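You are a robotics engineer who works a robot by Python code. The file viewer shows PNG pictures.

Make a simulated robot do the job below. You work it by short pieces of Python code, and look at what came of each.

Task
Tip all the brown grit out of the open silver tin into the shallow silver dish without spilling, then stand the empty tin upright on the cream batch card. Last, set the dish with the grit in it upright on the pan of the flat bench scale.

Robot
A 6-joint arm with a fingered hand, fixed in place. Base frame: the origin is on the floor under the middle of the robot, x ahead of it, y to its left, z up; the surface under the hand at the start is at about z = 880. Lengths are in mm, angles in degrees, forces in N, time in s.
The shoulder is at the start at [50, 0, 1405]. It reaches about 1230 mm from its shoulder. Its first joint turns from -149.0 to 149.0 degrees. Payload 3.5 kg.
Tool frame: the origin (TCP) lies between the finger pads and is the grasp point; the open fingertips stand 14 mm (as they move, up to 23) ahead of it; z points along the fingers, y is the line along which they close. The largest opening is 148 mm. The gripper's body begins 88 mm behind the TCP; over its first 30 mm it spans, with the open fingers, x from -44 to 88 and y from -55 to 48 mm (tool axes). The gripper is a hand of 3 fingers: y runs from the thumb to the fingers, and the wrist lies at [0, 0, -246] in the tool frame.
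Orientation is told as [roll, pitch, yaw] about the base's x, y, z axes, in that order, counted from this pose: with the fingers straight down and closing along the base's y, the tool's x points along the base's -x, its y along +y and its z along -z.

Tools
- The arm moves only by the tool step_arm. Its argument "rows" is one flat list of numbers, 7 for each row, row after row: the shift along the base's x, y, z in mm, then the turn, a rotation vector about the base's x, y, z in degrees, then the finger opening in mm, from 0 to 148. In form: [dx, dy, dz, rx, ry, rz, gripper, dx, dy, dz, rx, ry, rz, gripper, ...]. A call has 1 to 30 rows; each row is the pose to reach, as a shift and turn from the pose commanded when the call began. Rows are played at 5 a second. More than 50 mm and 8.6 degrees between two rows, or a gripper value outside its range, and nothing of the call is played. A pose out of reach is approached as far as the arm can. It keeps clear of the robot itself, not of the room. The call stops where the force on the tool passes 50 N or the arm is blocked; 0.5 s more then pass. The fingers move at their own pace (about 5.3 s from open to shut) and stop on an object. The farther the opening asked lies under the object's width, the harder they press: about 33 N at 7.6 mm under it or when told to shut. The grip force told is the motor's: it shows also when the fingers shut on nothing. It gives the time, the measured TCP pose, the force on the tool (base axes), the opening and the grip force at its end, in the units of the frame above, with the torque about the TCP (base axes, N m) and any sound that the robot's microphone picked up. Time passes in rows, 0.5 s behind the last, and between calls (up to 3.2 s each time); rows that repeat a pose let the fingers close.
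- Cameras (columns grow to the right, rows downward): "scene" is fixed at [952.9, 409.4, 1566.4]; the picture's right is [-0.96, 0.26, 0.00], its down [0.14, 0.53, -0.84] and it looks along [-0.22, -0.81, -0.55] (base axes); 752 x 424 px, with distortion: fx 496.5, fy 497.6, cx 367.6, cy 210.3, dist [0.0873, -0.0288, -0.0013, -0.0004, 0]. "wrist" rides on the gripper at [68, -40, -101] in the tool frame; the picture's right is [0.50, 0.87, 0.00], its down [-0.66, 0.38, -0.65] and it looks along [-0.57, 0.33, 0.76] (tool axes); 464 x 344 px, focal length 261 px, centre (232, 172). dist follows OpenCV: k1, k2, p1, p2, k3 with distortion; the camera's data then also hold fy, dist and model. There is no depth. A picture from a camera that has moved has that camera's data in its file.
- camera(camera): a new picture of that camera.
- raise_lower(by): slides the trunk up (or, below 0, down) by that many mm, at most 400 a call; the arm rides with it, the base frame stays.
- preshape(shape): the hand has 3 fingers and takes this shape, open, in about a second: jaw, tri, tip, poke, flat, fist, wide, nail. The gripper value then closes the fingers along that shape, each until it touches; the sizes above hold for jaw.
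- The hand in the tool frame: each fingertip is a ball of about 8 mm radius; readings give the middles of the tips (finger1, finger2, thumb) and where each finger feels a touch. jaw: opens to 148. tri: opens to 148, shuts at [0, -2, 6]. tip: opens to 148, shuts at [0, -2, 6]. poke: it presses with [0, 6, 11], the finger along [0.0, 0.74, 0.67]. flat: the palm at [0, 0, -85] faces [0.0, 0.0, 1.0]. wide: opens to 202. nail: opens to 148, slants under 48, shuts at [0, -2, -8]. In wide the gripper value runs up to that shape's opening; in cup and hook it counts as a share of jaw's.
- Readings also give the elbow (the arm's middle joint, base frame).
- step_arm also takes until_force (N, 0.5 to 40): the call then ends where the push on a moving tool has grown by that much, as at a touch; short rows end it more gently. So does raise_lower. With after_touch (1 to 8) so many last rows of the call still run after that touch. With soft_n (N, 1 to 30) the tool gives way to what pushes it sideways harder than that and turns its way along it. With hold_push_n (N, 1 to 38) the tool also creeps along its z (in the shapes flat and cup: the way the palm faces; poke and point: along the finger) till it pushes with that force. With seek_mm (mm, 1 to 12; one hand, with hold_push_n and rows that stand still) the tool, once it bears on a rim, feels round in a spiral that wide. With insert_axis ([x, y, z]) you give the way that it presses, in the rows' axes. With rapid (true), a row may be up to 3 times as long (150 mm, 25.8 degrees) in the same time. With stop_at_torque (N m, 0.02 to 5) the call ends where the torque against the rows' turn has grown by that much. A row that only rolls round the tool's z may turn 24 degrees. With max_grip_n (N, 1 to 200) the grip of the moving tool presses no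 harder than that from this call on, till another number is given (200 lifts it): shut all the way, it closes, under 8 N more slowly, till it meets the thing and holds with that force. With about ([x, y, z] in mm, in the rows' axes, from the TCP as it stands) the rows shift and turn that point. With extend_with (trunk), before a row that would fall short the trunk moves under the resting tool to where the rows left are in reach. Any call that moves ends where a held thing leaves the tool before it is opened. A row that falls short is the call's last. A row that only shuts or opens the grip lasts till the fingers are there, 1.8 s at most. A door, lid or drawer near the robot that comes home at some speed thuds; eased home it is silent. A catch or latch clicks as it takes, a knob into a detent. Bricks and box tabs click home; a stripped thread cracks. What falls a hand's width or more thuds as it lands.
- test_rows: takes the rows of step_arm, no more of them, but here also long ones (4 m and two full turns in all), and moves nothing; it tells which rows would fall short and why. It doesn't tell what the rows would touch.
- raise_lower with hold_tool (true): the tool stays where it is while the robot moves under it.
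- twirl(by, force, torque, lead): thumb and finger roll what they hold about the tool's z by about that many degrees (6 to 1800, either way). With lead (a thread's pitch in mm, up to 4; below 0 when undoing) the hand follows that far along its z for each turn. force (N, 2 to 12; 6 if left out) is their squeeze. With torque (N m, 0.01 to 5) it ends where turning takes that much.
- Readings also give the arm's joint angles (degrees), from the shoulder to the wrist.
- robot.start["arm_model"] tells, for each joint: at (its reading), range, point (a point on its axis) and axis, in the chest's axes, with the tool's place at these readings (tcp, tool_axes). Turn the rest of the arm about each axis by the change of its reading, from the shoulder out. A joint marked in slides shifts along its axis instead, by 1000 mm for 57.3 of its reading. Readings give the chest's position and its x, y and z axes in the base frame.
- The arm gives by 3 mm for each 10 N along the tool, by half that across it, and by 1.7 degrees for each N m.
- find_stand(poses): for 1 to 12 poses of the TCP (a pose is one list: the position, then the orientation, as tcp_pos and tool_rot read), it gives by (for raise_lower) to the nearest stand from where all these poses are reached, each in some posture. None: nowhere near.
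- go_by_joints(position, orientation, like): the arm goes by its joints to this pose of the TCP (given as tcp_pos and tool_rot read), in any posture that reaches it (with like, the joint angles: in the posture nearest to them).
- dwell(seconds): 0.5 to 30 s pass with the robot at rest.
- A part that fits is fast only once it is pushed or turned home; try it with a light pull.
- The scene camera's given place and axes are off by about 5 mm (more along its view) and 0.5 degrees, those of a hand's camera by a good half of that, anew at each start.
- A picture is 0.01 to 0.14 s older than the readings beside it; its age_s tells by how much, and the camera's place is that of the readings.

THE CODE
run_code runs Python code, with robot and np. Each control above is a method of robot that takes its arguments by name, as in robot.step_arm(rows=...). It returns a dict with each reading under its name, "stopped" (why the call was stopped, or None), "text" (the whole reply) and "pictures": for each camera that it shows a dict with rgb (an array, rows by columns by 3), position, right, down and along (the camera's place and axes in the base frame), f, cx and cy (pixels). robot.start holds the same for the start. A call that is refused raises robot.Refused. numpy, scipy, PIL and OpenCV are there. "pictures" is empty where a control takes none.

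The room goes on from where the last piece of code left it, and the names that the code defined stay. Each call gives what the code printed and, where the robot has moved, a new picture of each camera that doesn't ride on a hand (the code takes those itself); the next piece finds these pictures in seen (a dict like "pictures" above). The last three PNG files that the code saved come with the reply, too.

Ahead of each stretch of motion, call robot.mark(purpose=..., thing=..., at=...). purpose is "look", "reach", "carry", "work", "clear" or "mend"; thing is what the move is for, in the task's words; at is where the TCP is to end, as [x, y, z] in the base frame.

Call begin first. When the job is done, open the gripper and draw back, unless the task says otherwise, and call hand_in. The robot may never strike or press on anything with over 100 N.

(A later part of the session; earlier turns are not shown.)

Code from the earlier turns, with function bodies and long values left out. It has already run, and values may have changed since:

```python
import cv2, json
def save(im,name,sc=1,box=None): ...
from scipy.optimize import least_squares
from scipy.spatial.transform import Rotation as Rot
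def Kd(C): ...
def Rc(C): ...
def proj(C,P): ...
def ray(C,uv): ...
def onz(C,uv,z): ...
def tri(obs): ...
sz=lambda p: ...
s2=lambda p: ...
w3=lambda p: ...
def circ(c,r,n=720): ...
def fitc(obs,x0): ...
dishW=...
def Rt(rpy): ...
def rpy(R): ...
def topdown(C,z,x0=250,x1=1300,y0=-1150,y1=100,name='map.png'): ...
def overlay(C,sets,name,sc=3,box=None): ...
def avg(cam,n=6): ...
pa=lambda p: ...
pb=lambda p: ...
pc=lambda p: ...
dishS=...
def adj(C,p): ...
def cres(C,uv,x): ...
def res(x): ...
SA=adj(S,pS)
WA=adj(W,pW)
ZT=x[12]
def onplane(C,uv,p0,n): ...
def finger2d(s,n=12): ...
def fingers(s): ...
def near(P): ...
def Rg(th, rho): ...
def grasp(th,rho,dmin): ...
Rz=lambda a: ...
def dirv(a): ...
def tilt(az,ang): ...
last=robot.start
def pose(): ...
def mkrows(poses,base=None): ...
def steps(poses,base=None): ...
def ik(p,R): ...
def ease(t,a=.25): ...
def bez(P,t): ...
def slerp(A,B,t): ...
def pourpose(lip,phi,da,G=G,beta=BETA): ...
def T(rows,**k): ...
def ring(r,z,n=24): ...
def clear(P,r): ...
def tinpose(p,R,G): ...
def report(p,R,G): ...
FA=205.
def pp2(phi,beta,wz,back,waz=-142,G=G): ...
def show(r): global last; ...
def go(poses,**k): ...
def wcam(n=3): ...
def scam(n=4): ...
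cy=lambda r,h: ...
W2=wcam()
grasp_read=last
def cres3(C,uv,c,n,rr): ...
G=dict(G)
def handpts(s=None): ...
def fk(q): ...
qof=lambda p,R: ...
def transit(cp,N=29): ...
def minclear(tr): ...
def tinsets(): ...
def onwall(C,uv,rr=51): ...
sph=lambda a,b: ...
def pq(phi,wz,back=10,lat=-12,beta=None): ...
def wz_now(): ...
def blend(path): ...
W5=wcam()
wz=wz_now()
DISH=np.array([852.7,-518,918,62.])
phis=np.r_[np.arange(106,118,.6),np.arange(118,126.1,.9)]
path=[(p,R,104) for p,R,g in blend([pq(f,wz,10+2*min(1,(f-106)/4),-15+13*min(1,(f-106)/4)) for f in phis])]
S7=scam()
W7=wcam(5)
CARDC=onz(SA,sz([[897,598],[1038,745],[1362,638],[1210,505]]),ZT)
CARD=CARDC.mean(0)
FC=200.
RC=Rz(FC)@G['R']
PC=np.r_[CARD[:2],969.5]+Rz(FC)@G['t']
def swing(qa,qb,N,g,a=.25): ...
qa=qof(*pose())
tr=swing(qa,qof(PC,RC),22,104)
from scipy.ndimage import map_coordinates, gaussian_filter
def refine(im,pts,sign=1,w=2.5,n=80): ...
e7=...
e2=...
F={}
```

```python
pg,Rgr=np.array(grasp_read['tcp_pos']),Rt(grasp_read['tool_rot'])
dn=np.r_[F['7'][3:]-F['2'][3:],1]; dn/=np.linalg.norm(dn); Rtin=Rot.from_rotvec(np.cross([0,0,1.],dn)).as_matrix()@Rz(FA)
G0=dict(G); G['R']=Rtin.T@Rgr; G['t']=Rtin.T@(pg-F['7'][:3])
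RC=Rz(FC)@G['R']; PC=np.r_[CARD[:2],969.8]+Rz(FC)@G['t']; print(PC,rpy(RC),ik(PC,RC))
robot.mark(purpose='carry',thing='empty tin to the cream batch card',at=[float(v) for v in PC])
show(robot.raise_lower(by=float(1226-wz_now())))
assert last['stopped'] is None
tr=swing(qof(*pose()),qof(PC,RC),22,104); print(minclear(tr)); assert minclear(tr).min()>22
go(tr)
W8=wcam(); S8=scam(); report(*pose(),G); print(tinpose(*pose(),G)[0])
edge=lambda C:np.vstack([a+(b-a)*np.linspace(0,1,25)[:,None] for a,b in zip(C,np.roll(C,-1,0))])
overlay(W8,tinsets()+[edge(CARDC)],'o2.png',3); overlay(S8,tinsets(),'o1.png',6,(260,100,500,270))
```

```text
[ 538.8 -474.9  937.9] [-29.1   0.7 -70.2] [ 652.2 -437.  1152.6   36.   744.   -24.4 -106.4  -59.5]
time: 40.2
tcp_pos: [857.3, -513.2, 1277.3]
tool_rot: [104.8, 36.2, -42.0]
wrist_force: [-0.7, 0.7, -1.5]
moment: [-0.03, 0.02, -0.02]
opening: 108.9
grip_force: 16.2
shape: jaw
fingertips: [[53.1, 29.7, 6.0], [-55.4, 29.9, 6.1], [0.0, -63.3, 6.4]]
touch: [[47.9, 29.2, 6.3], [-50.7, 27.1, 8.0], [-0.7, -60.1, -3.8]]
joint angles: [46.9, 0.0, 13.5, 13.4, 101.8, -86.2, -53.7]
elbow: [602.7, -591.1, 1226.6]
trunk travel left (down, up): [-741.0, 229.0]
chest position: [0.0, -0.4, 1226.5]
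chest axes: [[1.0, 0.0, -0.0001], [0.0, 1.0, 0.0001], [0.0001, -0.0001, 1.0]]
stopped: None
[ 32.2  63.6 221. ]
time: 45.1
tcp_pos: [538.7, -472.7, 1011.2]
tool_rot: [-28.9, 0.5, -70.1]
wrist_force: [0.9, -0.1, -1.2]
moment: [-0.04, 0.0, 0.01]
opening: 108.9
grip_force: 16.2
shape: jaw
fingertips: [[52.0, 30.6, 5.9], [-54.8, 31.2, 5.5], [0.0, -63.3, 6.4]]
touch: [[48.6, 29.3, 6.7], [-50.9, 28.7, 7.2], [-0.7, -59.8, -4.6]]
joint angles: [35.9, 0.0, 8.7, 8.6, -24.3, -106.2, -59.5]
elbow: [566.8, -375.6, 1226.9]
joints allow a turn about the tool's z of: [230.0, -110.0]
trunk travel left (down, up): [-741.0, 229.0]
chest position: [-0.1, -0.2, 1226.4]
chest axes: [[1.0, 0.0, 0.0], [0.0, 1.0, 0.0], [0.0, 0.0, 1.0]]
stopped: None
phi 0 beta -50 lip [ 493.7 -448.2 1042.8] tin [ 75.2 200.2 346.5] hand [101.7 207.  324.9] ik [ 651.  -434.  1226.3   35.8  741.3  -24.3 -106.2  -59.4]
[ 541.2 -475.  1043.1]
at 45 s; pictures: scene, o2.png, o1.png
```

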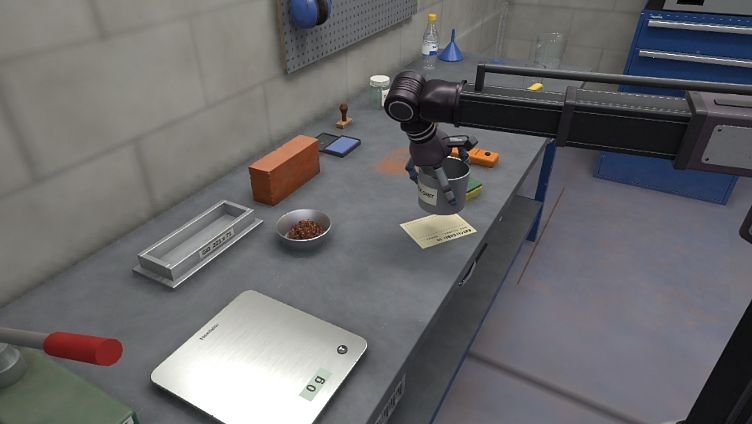

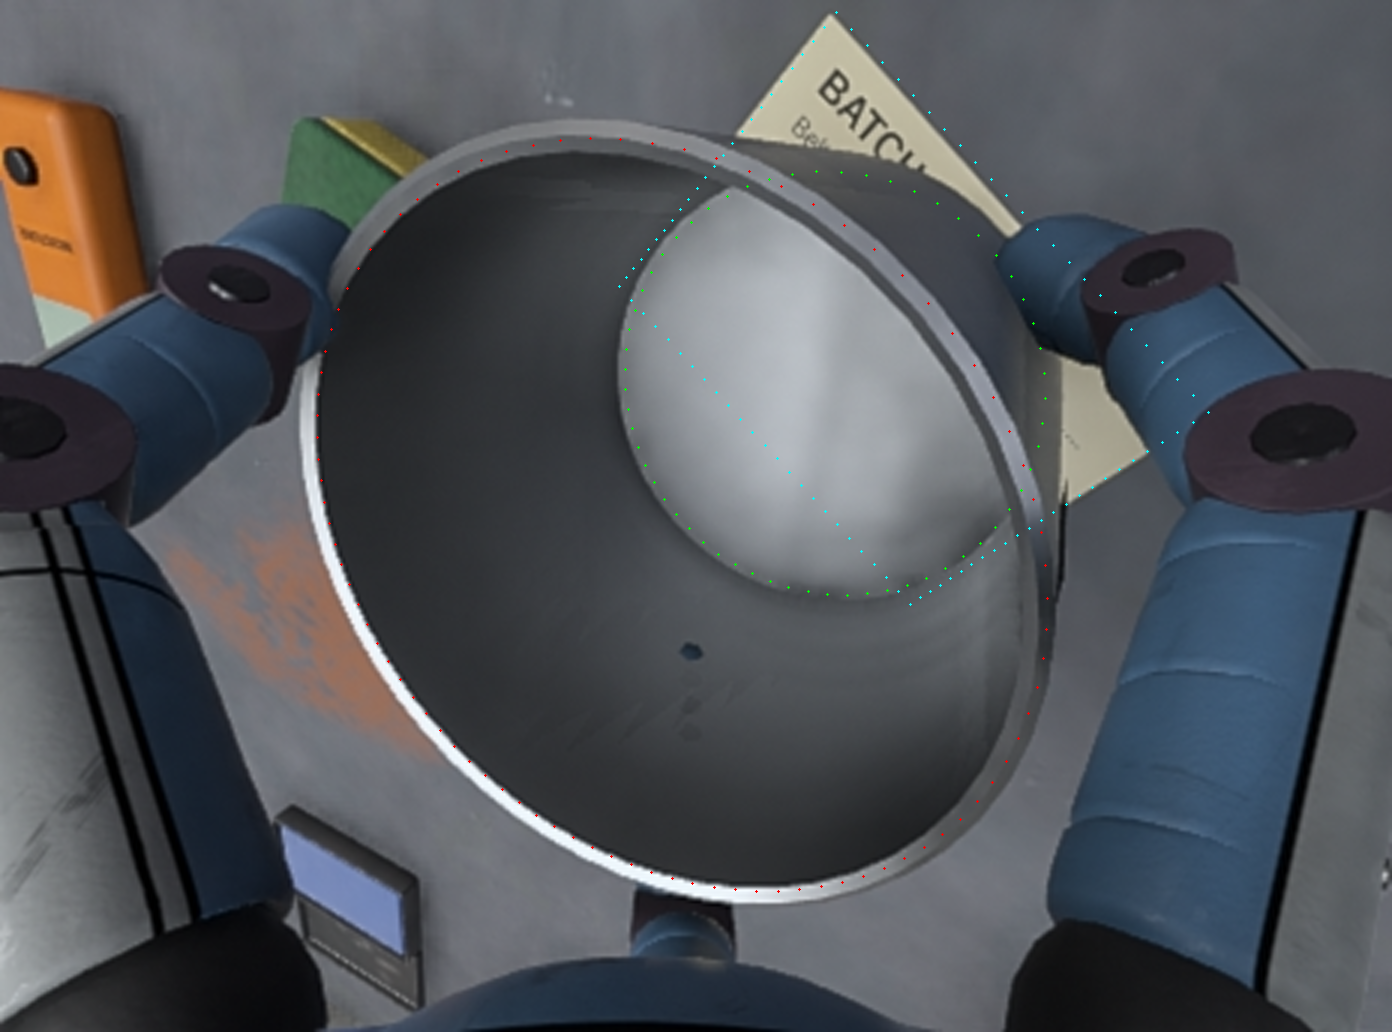

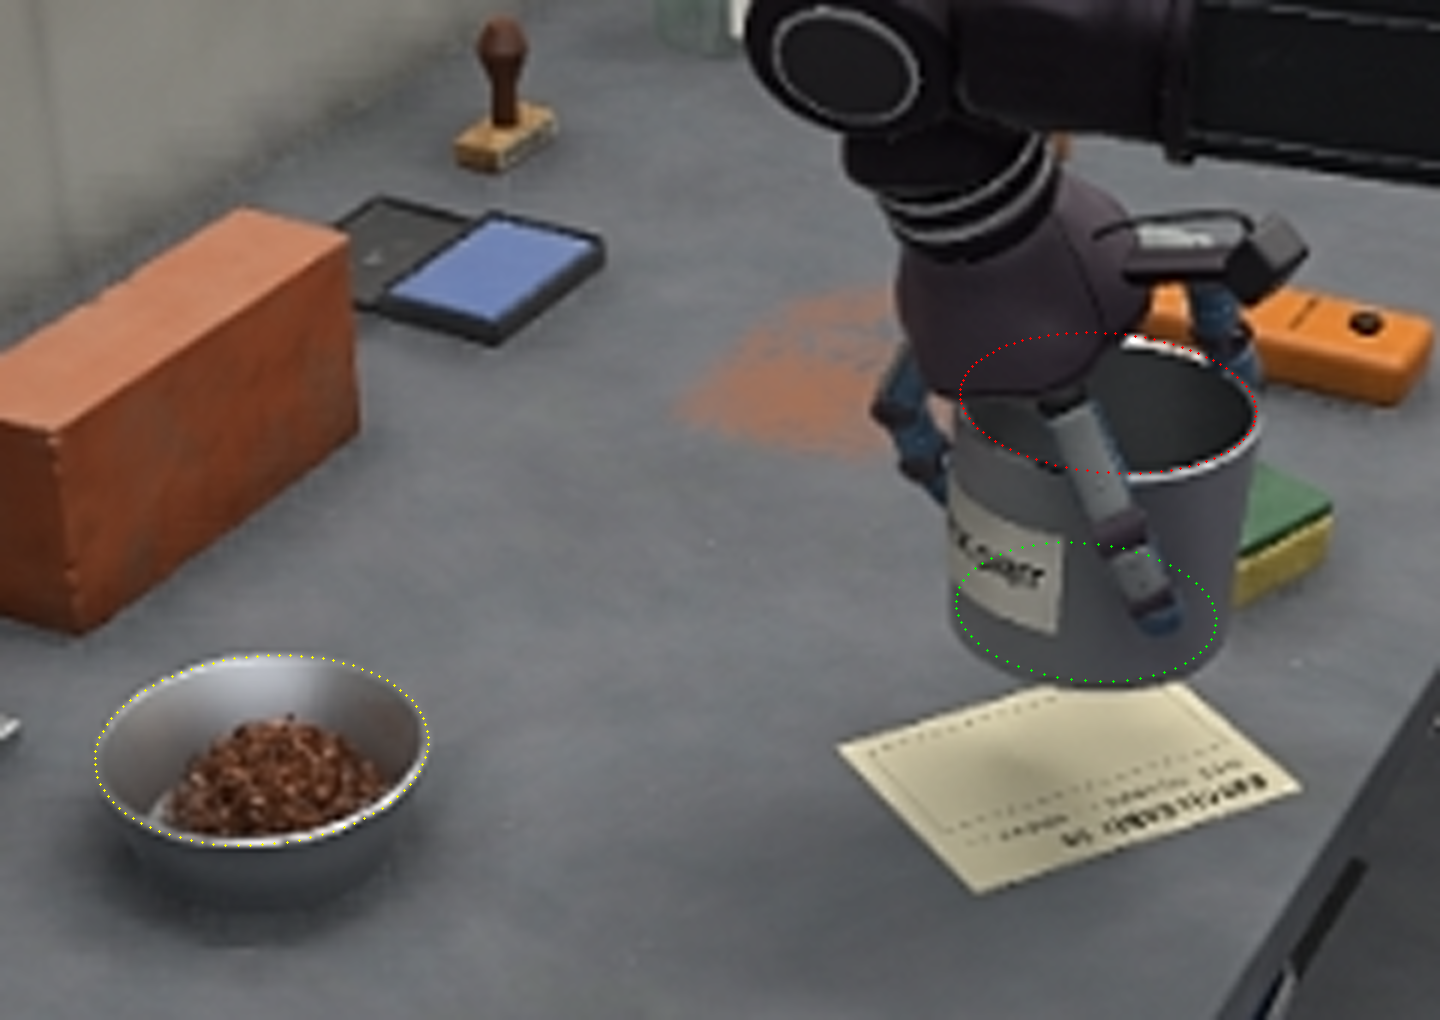

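```python
show(robot.raise_lower(by=-76,until_force=3))
```

```text
time: 50.3
tcp_pos: [537.8, -473.3, 936.7]
tool_rot: [-29.0, 0.6, -70.1]
wrist_force: [0.0, -1.6, 0.3]
moment: [-0.06, 0.02, 0.02]
opening: 108.7
grip_force: 16.3
shape: jaw
fingertips: [[52.0, 30.6, 5.9], [-55.4, 30.5, 6.1], [0.0, -63.3, 6.4]]
touch: [[48.1, 28.7, 7.5], [-51.2, 28.1, 6.7], [-1.5, -59.9, -5.6]]
joint angles: [35.9, 0.0, 8.7, 8.6, -24.4, -106.2, -59.4]
elbow: [569.6, -375.0, 1150.7]
trunk travel left (down, up): [-668.0, 302.0]
chest position: [0.2, 0.1, 1152.9]
chest axes: [[1.0, 0.0, 0.0001], [0.0, 1.0, -0.0001], [-0.0001, 0.0001, 1.0]]
stopped: the force on the tool changed by as much as was asked; the commanded pose is now the measured one
stopped: the force on the tool changed by as much as was asked; the commanded pose is now the measured one
at 50 s; pictures: scene
```

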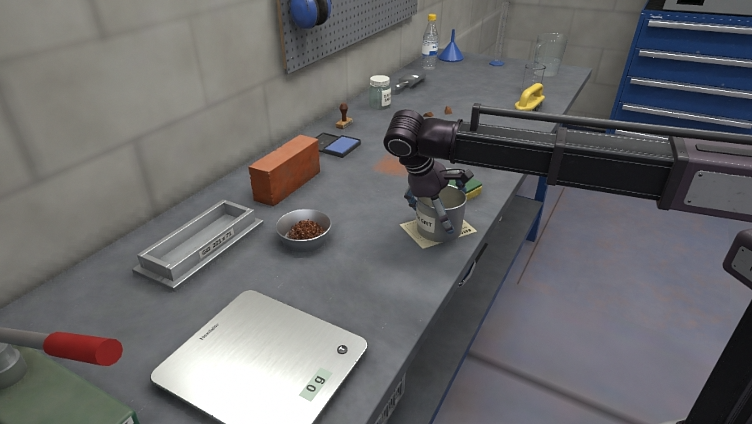

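```python
robot.mark(purpose='clear',thing='empty tin on the batch card',at=[538,-473,1032])
show(robot.step_arm(rows=[0,0,0,0,0,0,148]))
assert last['opening']>140
show(robot.raise_lower(by=95))
W9=wcam(); S9=scam()
overlay(W9,[edge(CARDC)],'o2.png',3); save(S9['rgb'],'o1.png',6,(260,150,500,270))
print('lever grip start',tri([(SA,s2([100,688])),(W5,w3([403,68]))]))
print('lever end',tri([(SA,s2([218,703])),(W5,w3([215,8]))]))
q5=lambda p:(np.array(p,float)+.5)/5-.5+[130,270]
E=[onz(SA,q5(e),896) for e in([[130,495],[560,118]],[[640,110],[1160,338]],[[1178,400],[915,762]],[[130,565],[470,762]])]
def isec(a,b):
    t=np.linalg.solve(np.c_[a[1,:2]-a[0,:2],b[0,:2]-b[1,:2]],b[0,:2]-a[0,:2]); return a[0,:2]+t[0]*(a[1,:2]-a[0,:2])
SC=np.array([isec(E[i],E[(i+1)%4]) for i in range(4)]); print(SC,SC.mean(0))
```

```text
time: 51.8
tcp_pos: [537.9, -473.4, 936.4]
tool_rot: [-28.9, 0.6, -70.2]
wrist_force: [-0.1, 0.5, 1.0]
mean force: [0.11, -0.02, 0.04]
moment: [-0.01, 0.0, -0.01]
opening: 146.4
grip_force: 0.1
shape: jaw
fingertips: [[72.1, 41.1, 5.9], [-71.9, 39.8, 6.0], [-0.3, -81.9, 5.1]]
joint angles: [35.9, 0.0, 8.7, 8.6, -24.3, -106.2, -59.5]
elbow: [568.5, -377.5, 1153.9]
joints allow a turn about the tool's z of: [230.0, -110.0]
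trunk travel left (down, up): [-668.0, 302.0]
chest position: [0.3, -0.0, 1152.9]
chest axes: [[1.0, 0.0, 0.0], [0.0, 1.0, 0.0], [0.0, 0.0, 1.0]]
stopped: None
time: 53.5
tcp_pos: [538.3, -473.0, 1032.6]
tool_rot: [-28.8, 0.6, -70.2]
wrist_force: [-0.3, -0.4, 0.8]
moment: [0.02, -0.01, 0.0]
opening: 147.0
grip_force: 0.0
shape: jaw
fingertips: [[71.0, 41.4, 6.4], [-71.3, 40.4, 5.6], [0.0, -82.4, 6.9]]
joint angles: [35.9, 0.0, 8.7, 8.6, -24.2, -106.1, -59.5]
elbow: [570.5, -377.6, 1248.5]
trunk travel left (down, up): [-763.0, 207.0]
chest position: [0.7, 0.3, 1248.2]
chest axes: [[1.0, 0.0, -0.0001], [0.0, 1.0, 0.0], [0.0001, 0.0, 1.0]]
stopped: None
lever grip start (array([1187.1,  -57. , 1132.5]), [array([-0.3, -0.3]), array([-0.1,  0.2])])
lever end (array([1108.7,   15.2, 1175.8]), [array([-0.9, -0.8]), array([-0.3,  0.5])])
[[ 987.3 -362.5]
 [ 791.4 -166.8]
 [ 959.1    0.3]
 [1155.4 -194.3]] [ 973.3 -180.8]
at 54 s; pictures: scene, o2.png, o1.png
```

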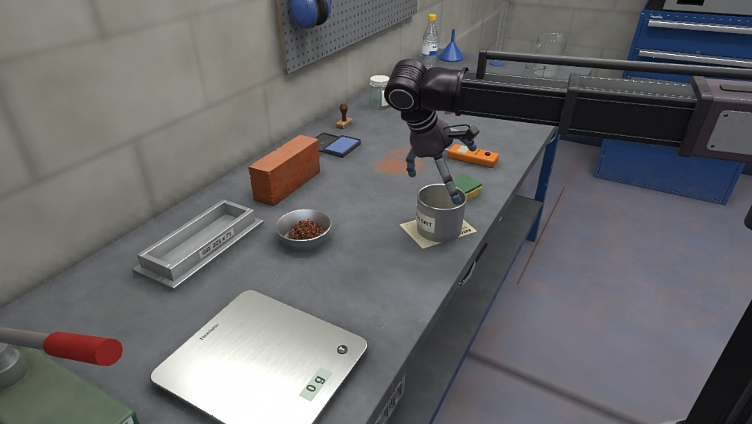

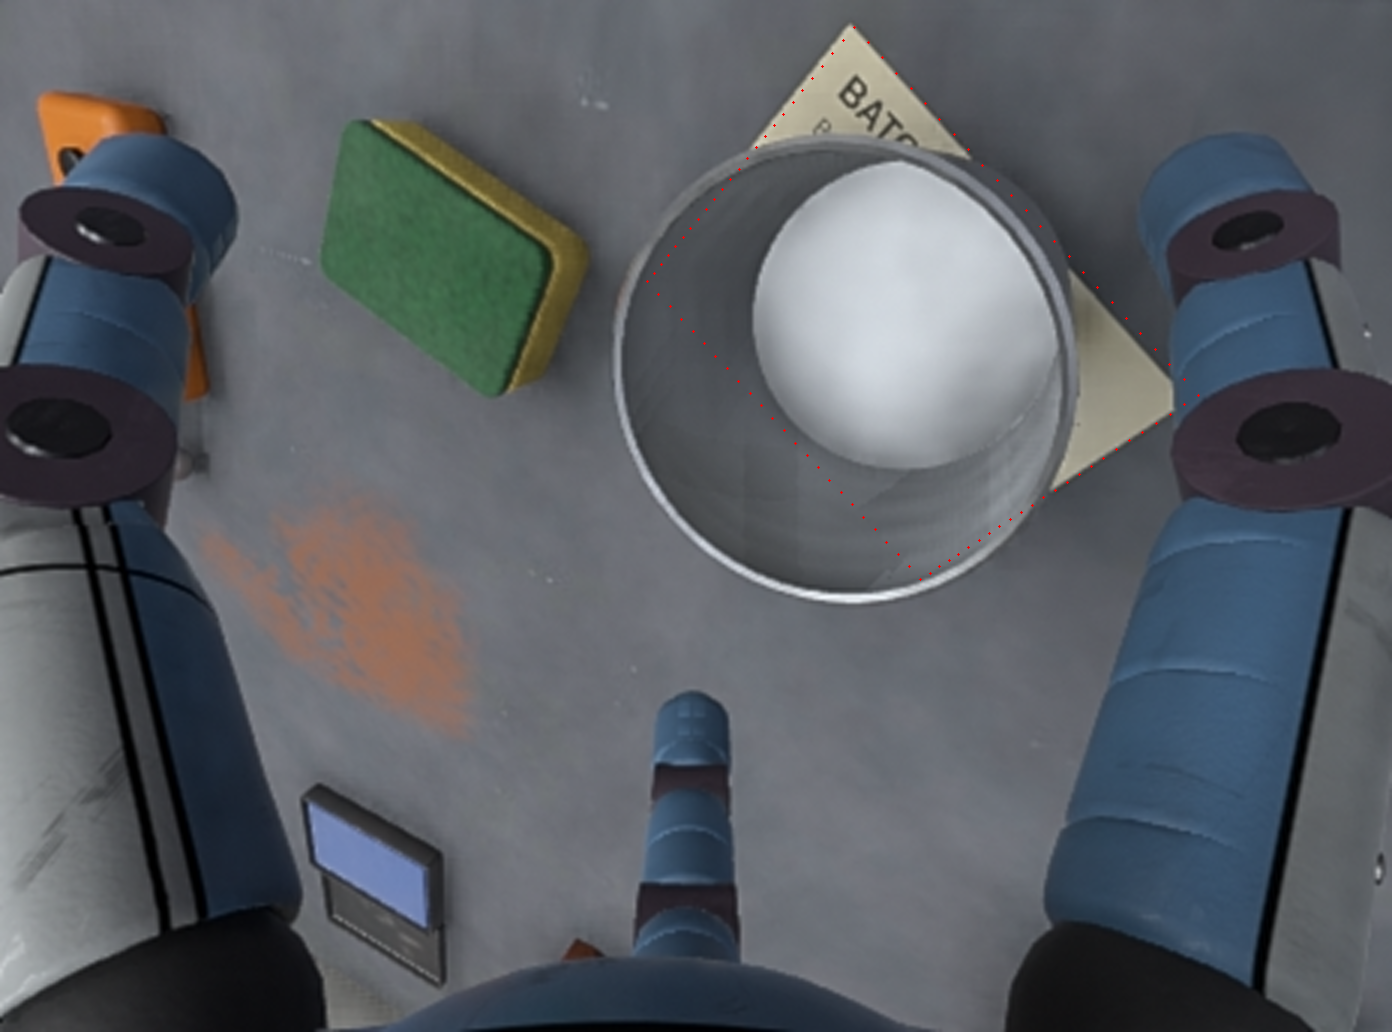

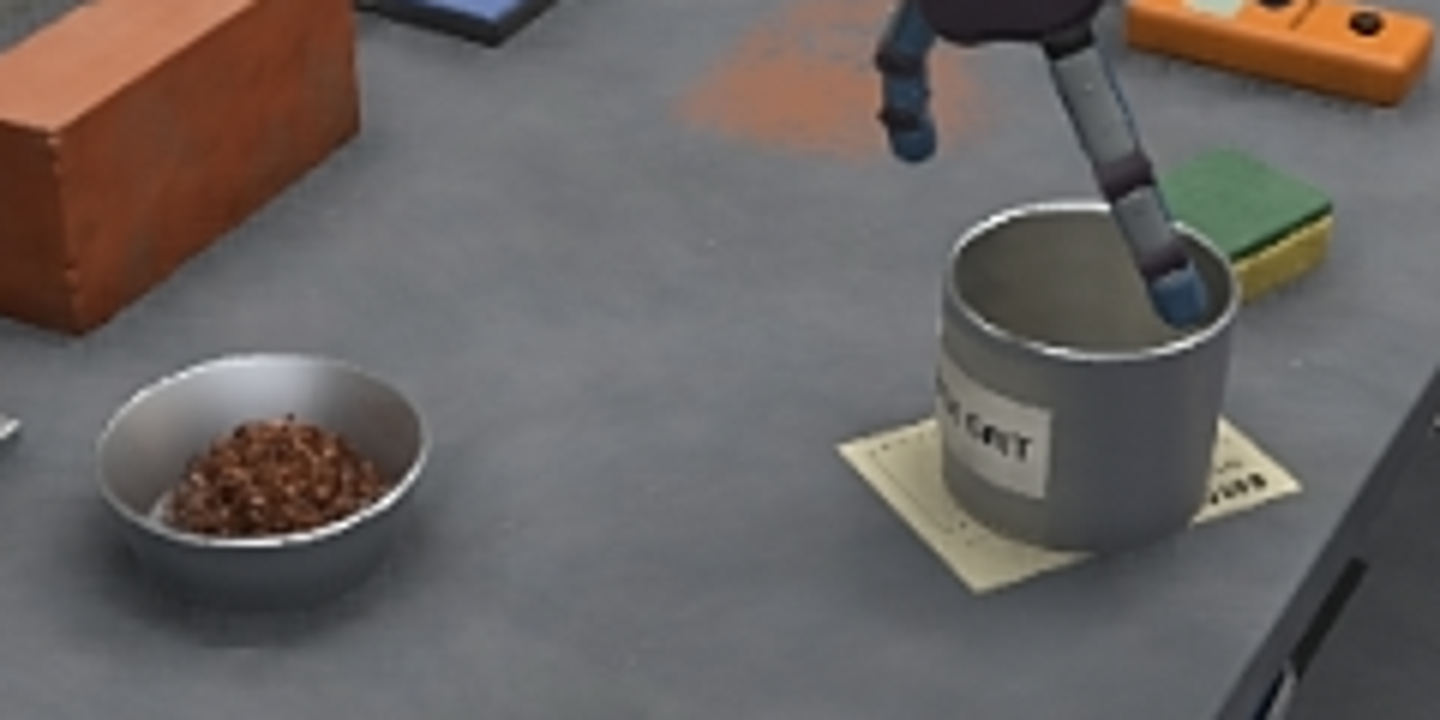

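```python
t9=w3([[618,350],[635,272],[685,200],[755,157],[840,142],[920,158],[1000,210],[1055,290],[1072,375],[1055,470],[1000,545],[930,585],[855,598],[770,582],[690,528],[638,445]])
print('tin',least_squares(lambda x:cres(W9,t9,np.r_[x,53.4]),[540,-475,969]).x,'card',CARD)
RD=Rt([0,0,-75]); PD=np.r_[DISH[:2],908]
robot.mark(purpose='reach',thing='shallow silver dish with the grit',at=[float(v) for v in PD])
tr=swing(qof(*pose()),qof(PD,RD),11,148,.35); print(steps(tr).max(0)); T(mkrows(tr))
go(tr)
W10=wcam(); S10=scam()
overlay(W10,[circ(DISH,DISH[3],90),circ([*DISH[:2],ZT+3],46.5,60)],'o2.png',3)
```

```text
tin [ 540.4 -473.6  970.1] card [ 541.5 -477.3  877.6]
[44.8  4.1]
11 every row is in reach
time: 55.9
tcp_pos: [791.6, -510.4, 1003.5]
tool_rot: [-5.8, -0.8, -73.2]
wrist_force: [-0.3, 0.6, 0.5]
moment: [-0.02, 0.02, -0.01]
opening: 147.0
grip_force: 0.1
shape: jaw
fingertips: [[71.0, 41.4, 6.4], [-71.3, 40.4, 5.6], [0.0, -82.4, 6.9]]
joint angles: [33.2, 0.0, 13.7, 13.5, -4.9, -93.2, -50.0]
elbow: [731.9, -448.5, 1248.9]
out of reach, approached as far as the arm can: row 8 (row 8: the arm can't take that pose from this posture; short by 11.0 mm and 1.0 degrees)
joints allow a turn about the tool's z of: [220.0, -120.0]
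trunk travel left (down, up): [-763.0, 207.0]
chest position: [0.6, 0.3, 1248.2]
chest axes: [[1.0, 0.0, 0.0], [0.0, 1.0, 0.0], [0.0, 0.0, 1.0]]
stopped: None
at 56 s; pictures: scene, o2.png
```

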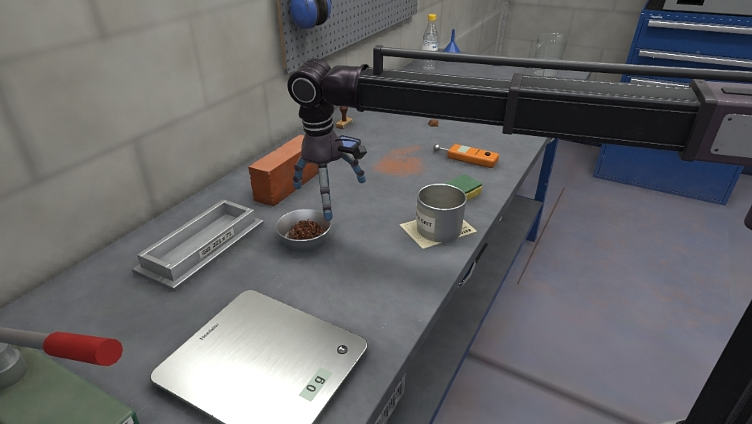

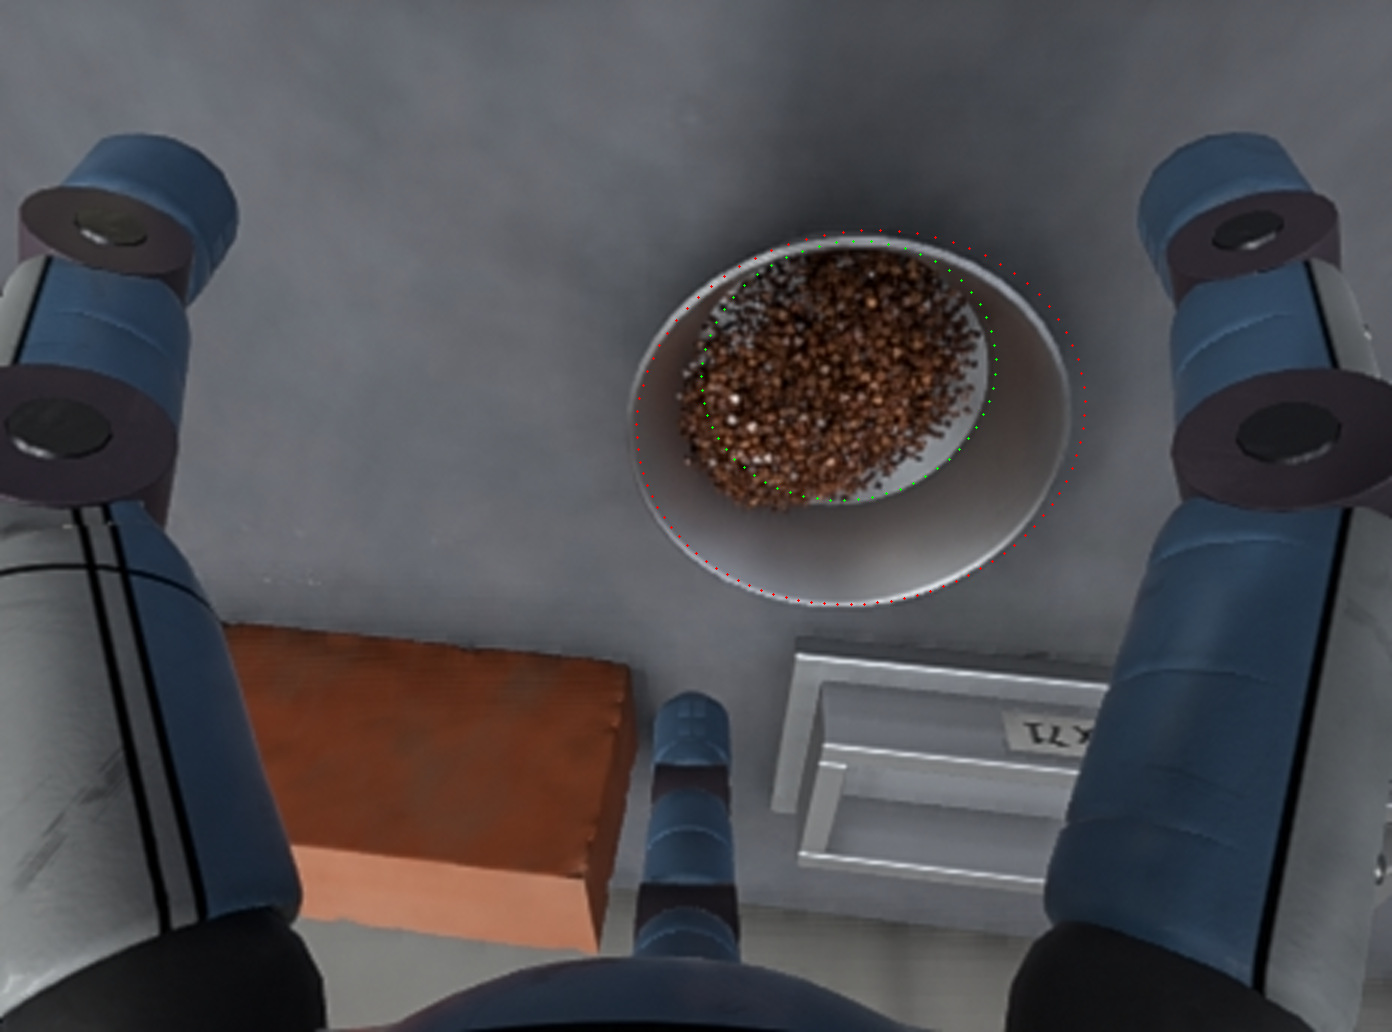

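```python
d10=w3([[630,420],[645,360],[700,295],[780,252],[860,241],[940,254],[1010,295],[1055,350],[1069,410],[1055,480],[1005,545],[930,589],[840,604],[750,591],[680,545],[642,485]])
print(fitc([(SA,dishS),(WA,dishW),(W10,d10)],DISH)); print(fitc([(WA,dishW),(W10,d10)],DISH))
print(least_squares(lambda x:cres(W10,d10,np.r_[x,61.3]),DISH[:3]).x)
DISH=fitc([(SA,dishS),(WA,dishW),(W10,d10)],DISH)[0]
PD=np.r_[DISH[:2],908]
robot.mark(purpose='reach',thing='shallow silver dish with the grit',at=[float(v) for v in PD])
go(swing(qof(*pose()),qof(PD,RD),5,148,.35))
W11=wcam()
p,R=pose(); tp=p+np.array(last['fingertips'])@R.T; tp[:,2]=DISH[2]
overlay(W11,[circ(DISH,DISH[3],90),circ([*DISH[:2],ZT+3],46.5,60),tp],'o2.png',3)
```

```text
(array([ 852.6, -521.5,  916.5,   61.5]), np.float64(0.5046922011139416))
(array([ 852.1, -521.3,  917.6,   61.2]), np.float64(0.5189162333579344))
[ 852.3 -521.4  917.5]
time: 57.5
tcp_pos: [852.3, -522.3, 1001.5]
tool_rot: [0.1, 0.3, -75.0]
wrist_force: [0.6, 0.0, -0.1]
moment: [-0.02, -0.01, 0.01]
opening: 147.0
grip_force: 0.0
shape: jaw
fingertips: [[71.0, 41.4, 6.4], [-71.3, 40.4, 5.6], [0.0, -82.4, 6.9]]
joint angles: [33.1, 0.0, 14.9, 14.8, 0.2, -90.1, -48.1]
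elbow: [768.0, -468.8, 1246.0]
joints allow a turn about the tool's z of: [0.0, 0.0]
trunk travel left (down, up): [-763.0, 207.0]
chest position: [0.6, 0.3, 1248.2]
chest axes: [[1.0, 0.0, 0.0], [0.0, 1.0, 0.0], [0.0, 0.0, 1.0]]
stopped: None
at 57 s; pictures: scene, o2.png
```

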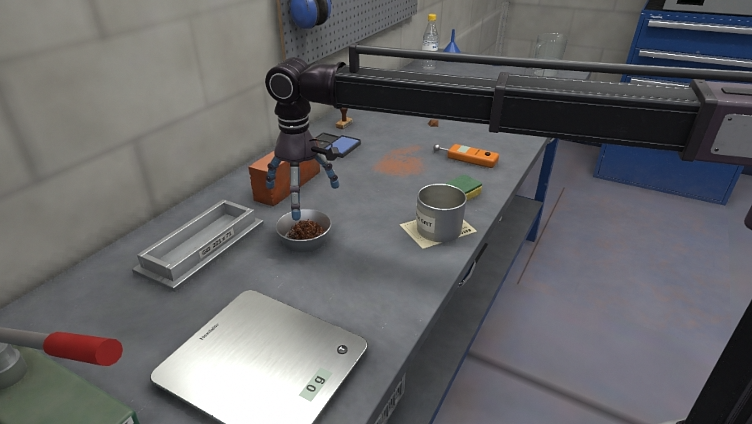

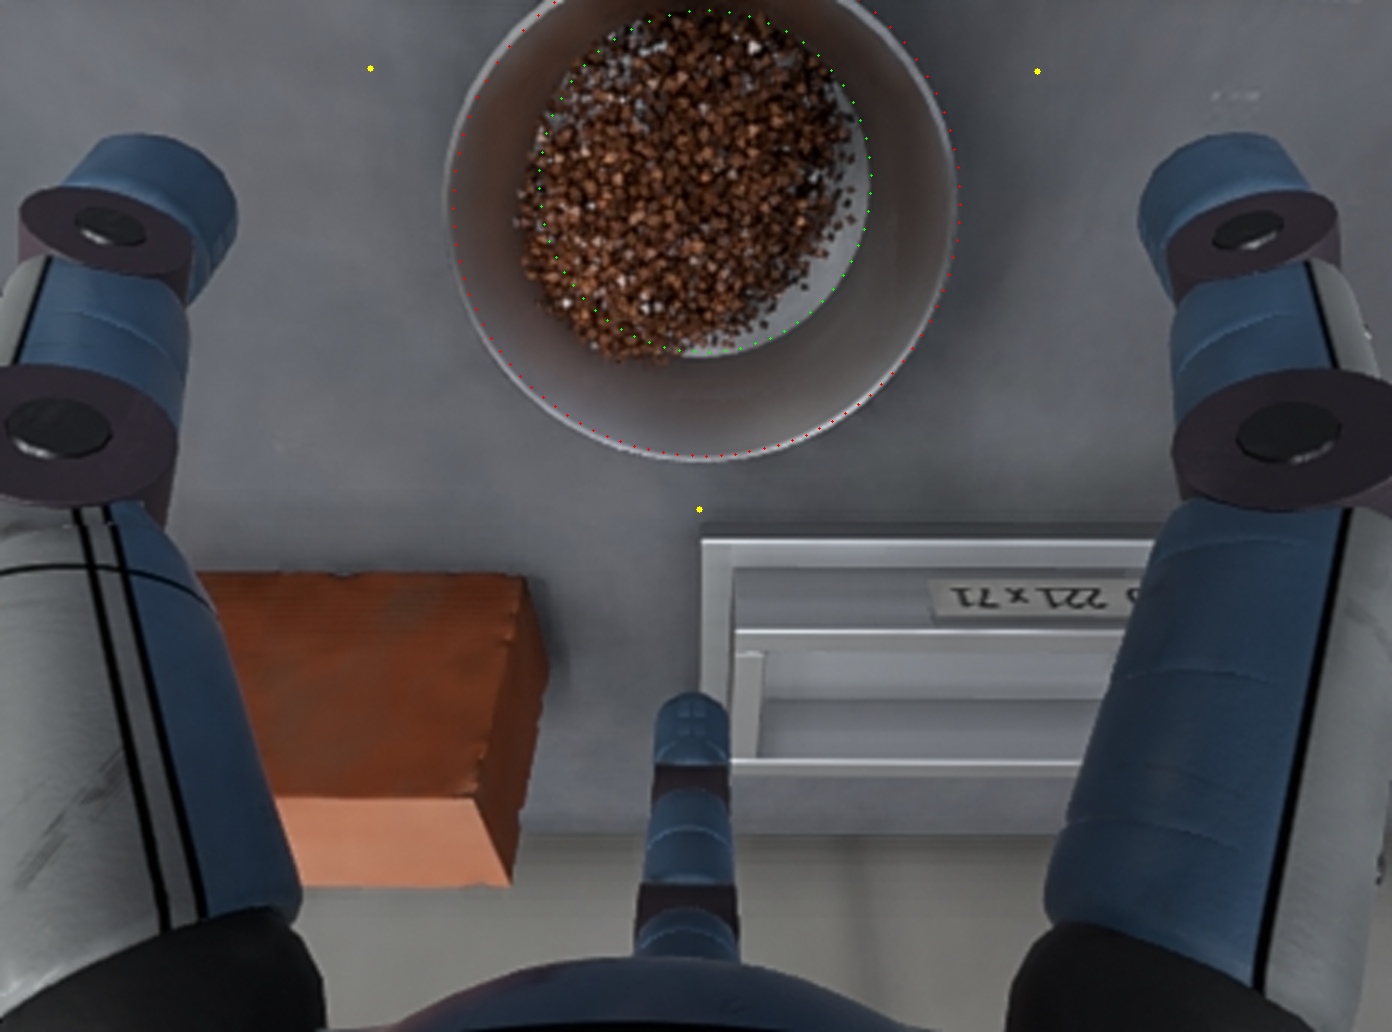

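```python
show(robot.raise_lower(by=-92))
assert last['stopped'] is None
show(robot.step_arm(rows=[0,0,0,0,0,0,112],max_grip_n=14))
W12=wcam(); S12=scam(); dish_read=last
save(W12['rgb'],'o2.png',2.5); save(S12['rgb'],'o1.png',8,(240,160,380,270))
```

```text
time: 59.1
tcp_pos: [853.5, -522.3, 910.2]
tool_rot: [0.1, 0.2, -75.0]
wrist_force: [-0.1, -0.1, 0.4]
moment: [0.0, -0.04, -0.02]
opening: 147.0
grip_force: 0.1
shape: jaw
fingertips: [[71.0, 41.4, 6.4], [-71.3, 40.4, 5.6], [0.0, -82.4, 6.9]]
joint angles: [33.1, 0.0, 14.9, 14.8, 0.2, -90.1, -48.1]
elbow: [768.2, -468.2, 1154.8]
trunk travel left (down, up): [-671.0, 299.0]
chest position: [-0.3, -0.7, 1155.6]
chest axes: [[1.0, 0.0, 0.0001], [0.0, 1.0, 0.0], [-0.0001, 0.0, 1.0]]
stopped: None
time: 60.9
tcp_pos: [853.7, -522.4, 910.0]
tool_rot: [0.1, 0.3, -75.0]
wrist_force: [0.4, 0.3, 0.5]
mean force: [-0.06, 0.0, 0.01]
moment: [-0.02, 0.0, 0.01]
opening: 110.7
grip_force: 3.1
shape: jaw
fingertips: [[53.7, 31.0, 6.4], [-53.1, 30.2, 6.2], [0.2, -66.8, 6.2]]
touch: [[50.7, 28.2, 0.8], [-48.4, 28.2, 2.2], [0.3, -61.8, -11.8]]
joint angles: [33.1, 0.0, 14.9, 14.8, 0.2, -90.1, -48.1]
elbow: [768.2, -468.2, 1154.8]
joints allow a turn about the tool's z of: [220.0, -120.0]
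trunk travel left (down, up): [-671.0, 299.0]
chest position: [-0.1, -0.8, 1155.7]
chest axes: [[1.0, 0.0, -0.0001], [0.0, 1.0, 0.0001], [0.0001, -0.0001, 1.0]]
stopped: None
at 61 s; pictures: scene, o2.png, o1.png
```

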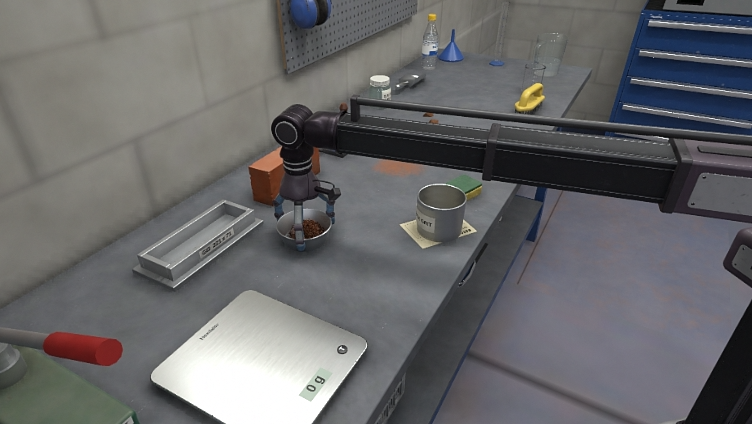

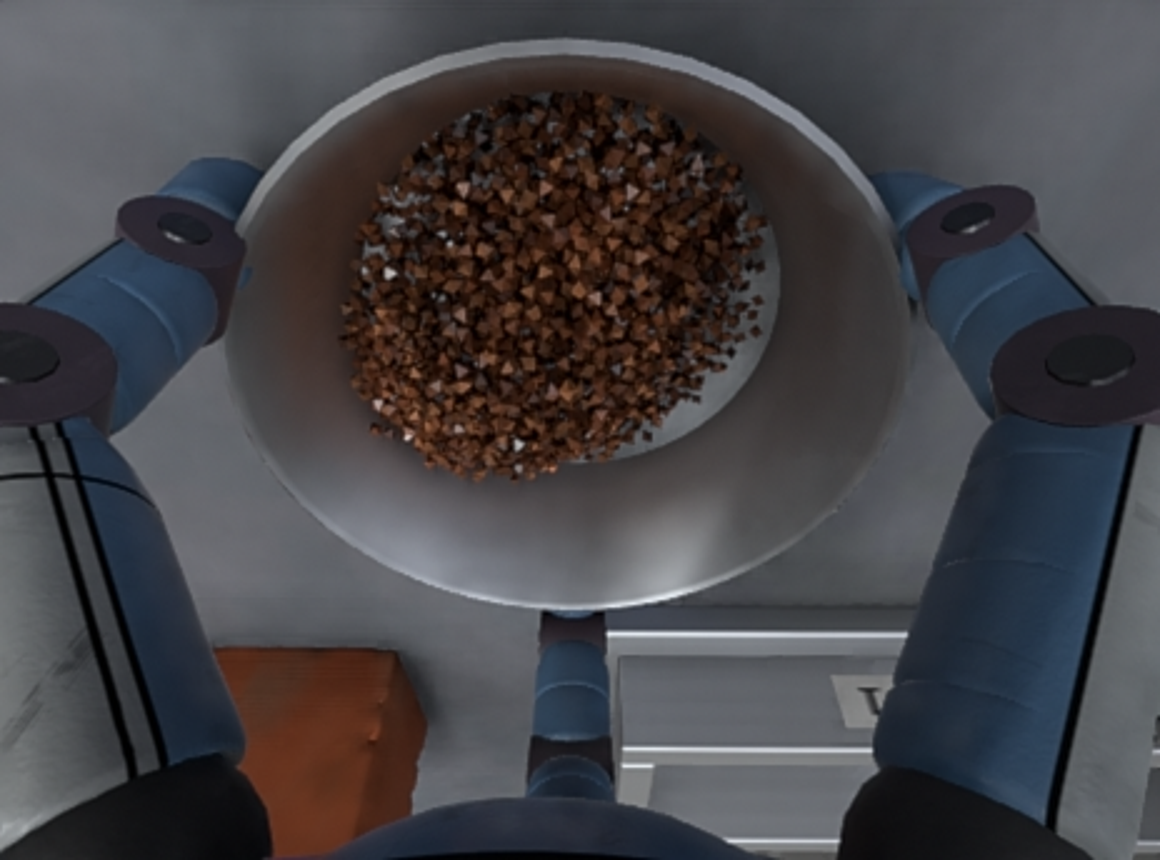

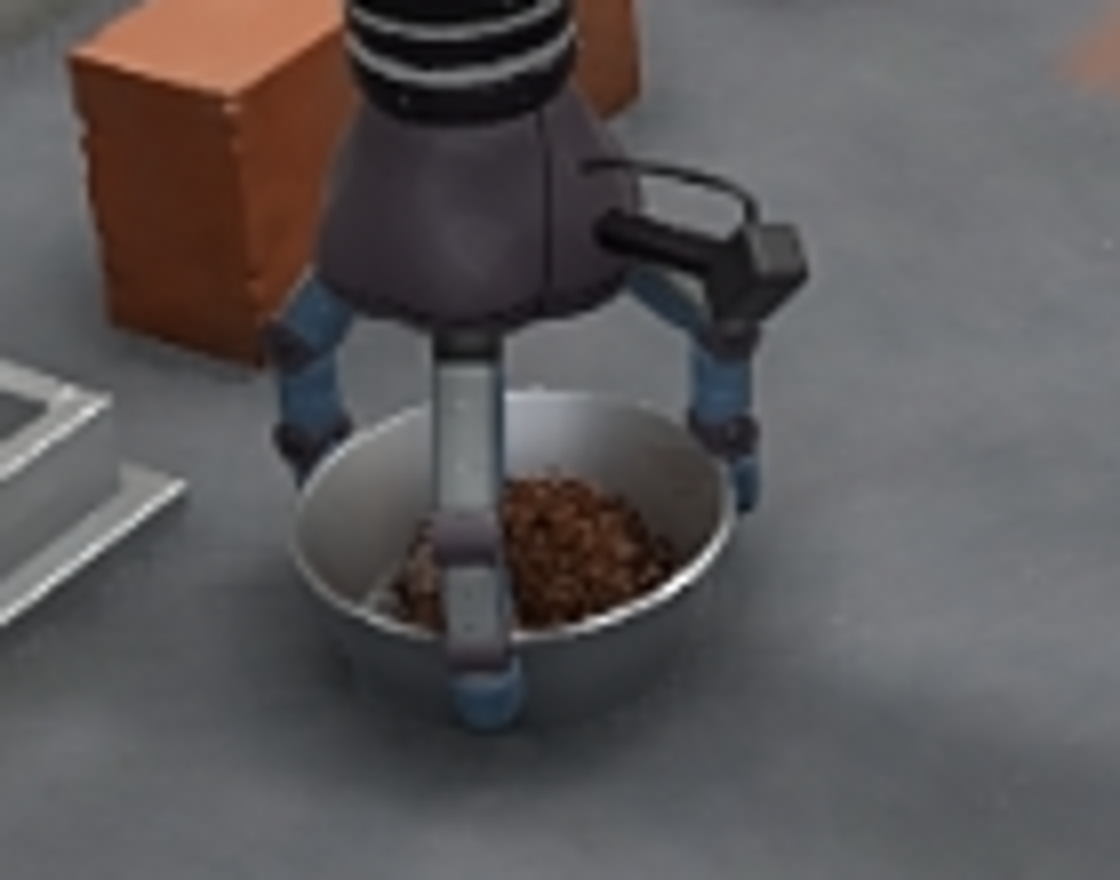

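```python
show(robot.step_arm(rows=[0,0,0,0,0,0,103],max_grip_n=12))
assert last['grip_force']>8
robot.mark(purpose='carry',thing='dish with the grit to the pan of the bench scale',at=[976,-184,928])
show(robot.raise_lower(by=48))
W13=wcam(); S13=scam()
save(np.hstack([W12['rgb'],W13['rgb']]),'o2.png',1.6); save(S13['rgb'],'o1.png',8,(240,150,380,270))
```

```text
time: 61.6
tcp_pos: [853.8, -522.5, 910.0]
tool_rot: [0.1, 0.3, -75.0]
wrist_force: [-0.3, 0.2, -0.6]
mean force: [0.13, -0.1, 0.01]
moment: [0.0, -0.02, -0.01]
opening: 111.3
grip_force: 12.0
shape: jaw
fingertips: [[53.7, 31.0, 6.4], [-52.2, 30.1, 6.4], [0.2, -66.3, 7.7]]
touch: [[49.7, 27.9, 0.6], [-48.4, 26.7, 5.4], [-0.1, -61.1, -11.8]]
joint angles: [33.1, 0.0, 14.9, 14.8, 0.2, -90.1, -48.1]
elbow: [768.2, -468.2, 1154.8]
joints allow a turn about the tool's z of: [220.0, -120.0]
trunk travel left (down, up): [-671.0, 299.0]
chest position: [-0.1, -0.8, 1155.7]
chest axes: [[1.0, 0.0, -0.0001], [0.0, 1.0, 0.0001], [0.0001, -0.0001, 1.0]]
stopped: None
time: 62.8
tcp_pos: [853.8, -523.3, 958.0]
tool_rot: [0.0, 0.2, -75.0]
wrist_force: [-0.1, 0.5, -1.7]
moment: [-0.03, -0.02, -0.01]
opening: 110.7
grip_force: 12.1
shape: jaw
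fingertips: [[53.7, 31.0, 6.4], [-52.2, 30.1, 6.4], [0.2, -66.3, 7.7]]
touch: [[50.8, 28.0, 0.7], [-47.9, 27.5, 4.6], [0.2, -61.0, -10.5]]
joint angles: [33.1, 0.0, 14.9, 14.8, 0.2, -90.1, -48.1]
elbow: [767.9, -467.6, 1204.8]
trunk travel left (down, up): [-719.0, 251.0]
chest position: [-0.5, -0.1, 1204.5]
chest axes: [[1.0, 0.0, -0.0002], [0.0, 1.0, 0.0002], [0.0002, -0.0002, 1.0]]
stopped: None
at 63 s; pictures: scene, o2.png, o1.png
```

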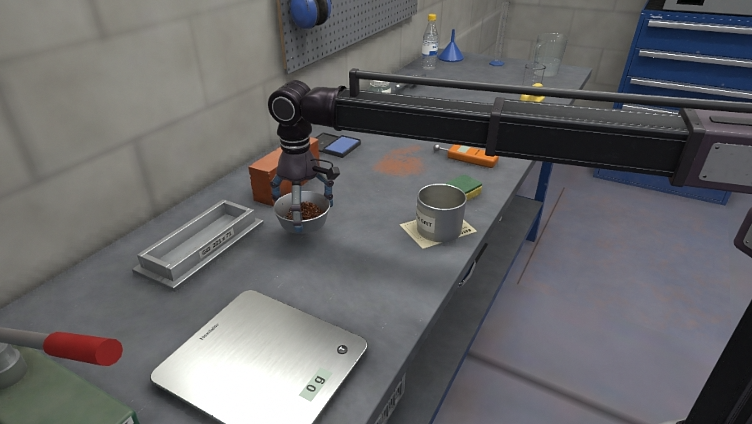

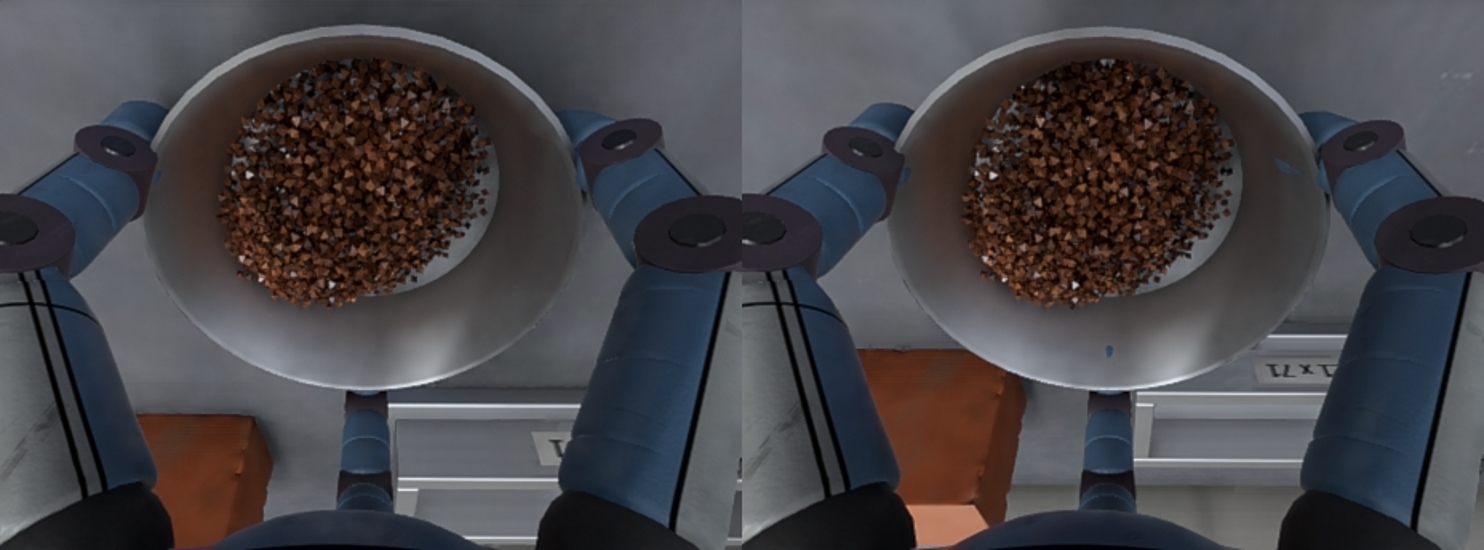

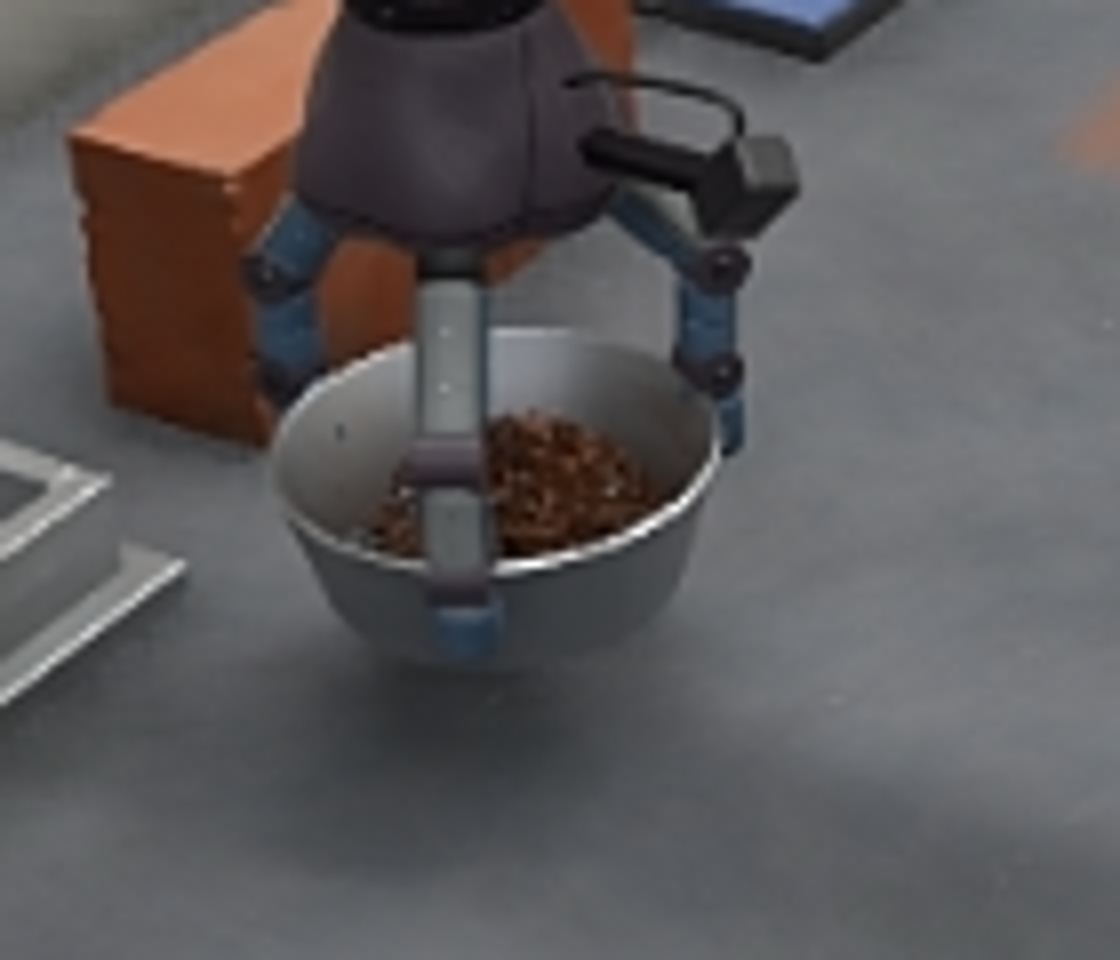

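```python
p,R=pose(); PS=np.array([976,-184,p[2]])
tr=swing(qof(p,R),qof(PS,R),18,103,.3); print(steps(tr).max(0))
go(tr)
assert last['stopped'] is None and np.linalg.norm(pose()[0]-PS)<6 and last['grip_force']>8
show(robot.raise_lower(by=-36,until_force=3))
W14=wcam(); S14=scam()
save(W14['rgb'],'o2.png',2.5); save(S14['rgb'],'o1.png',5,(130,250,390,424))
```

```text
[28.6  0. ]
time: 65.6
tcp_pos: [937.9, -289.2, 958.3]
tool_rot: [0.0, 0.2, -75.0]
wrist_force: [-0.5, -0.6, -0.6]
moment: [-0.01, 0.03, 0.02]
opening: 111.0
grip_force: 11.9
shape: jaw
fingertips: [[53.7, 31.0, 6.4], [-52.2, 30.1, 6.4], [0.2, -66.3, 7.7]]
touch: [[51.2, 28.0, 0.8], [-48.5, 27.3, 4.8], [-0.4, -61.7, -10.4]]
joint angles: [18.1, 0.0, 14.2, 14.1, 0.2, -90.1, -33.1]
elbow: [840.9, -259.9, 1204.6]
out of reach, approached as far as the arm can: row 12 (row 12: the arm is stretched; short by 20.0 mm and 0.0 degrees)
joints allow a turn about the tool's z of: [200.0, -140.0]
trunk travel left (down, up): [-719.0, 251.0]
chest position: [-0.6, -0.2, 1204.4]
chest axes: [[1.0, 0.0, -0.0001], [0.0, 1.0, 0.0003], [0.0001, -0.0003, 1.0]]
stopped: None
Traceback (most recent call last):
  File "code33", line 5, in <module>
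    assert last['stopped'] is None and np.linalg.norm(pose()[0]-PS)<6 and last['grip_force']>8
           ^^^^^^^^^^^^^^^^^^^^^^^^^^^^^^^^^^^^^^^^^^^^^^^^^^^^^^^^^^^^^^^^^^^^^^^^^^^^^^^^^^^
AssertionError
at 66 s; pictures: scene
```

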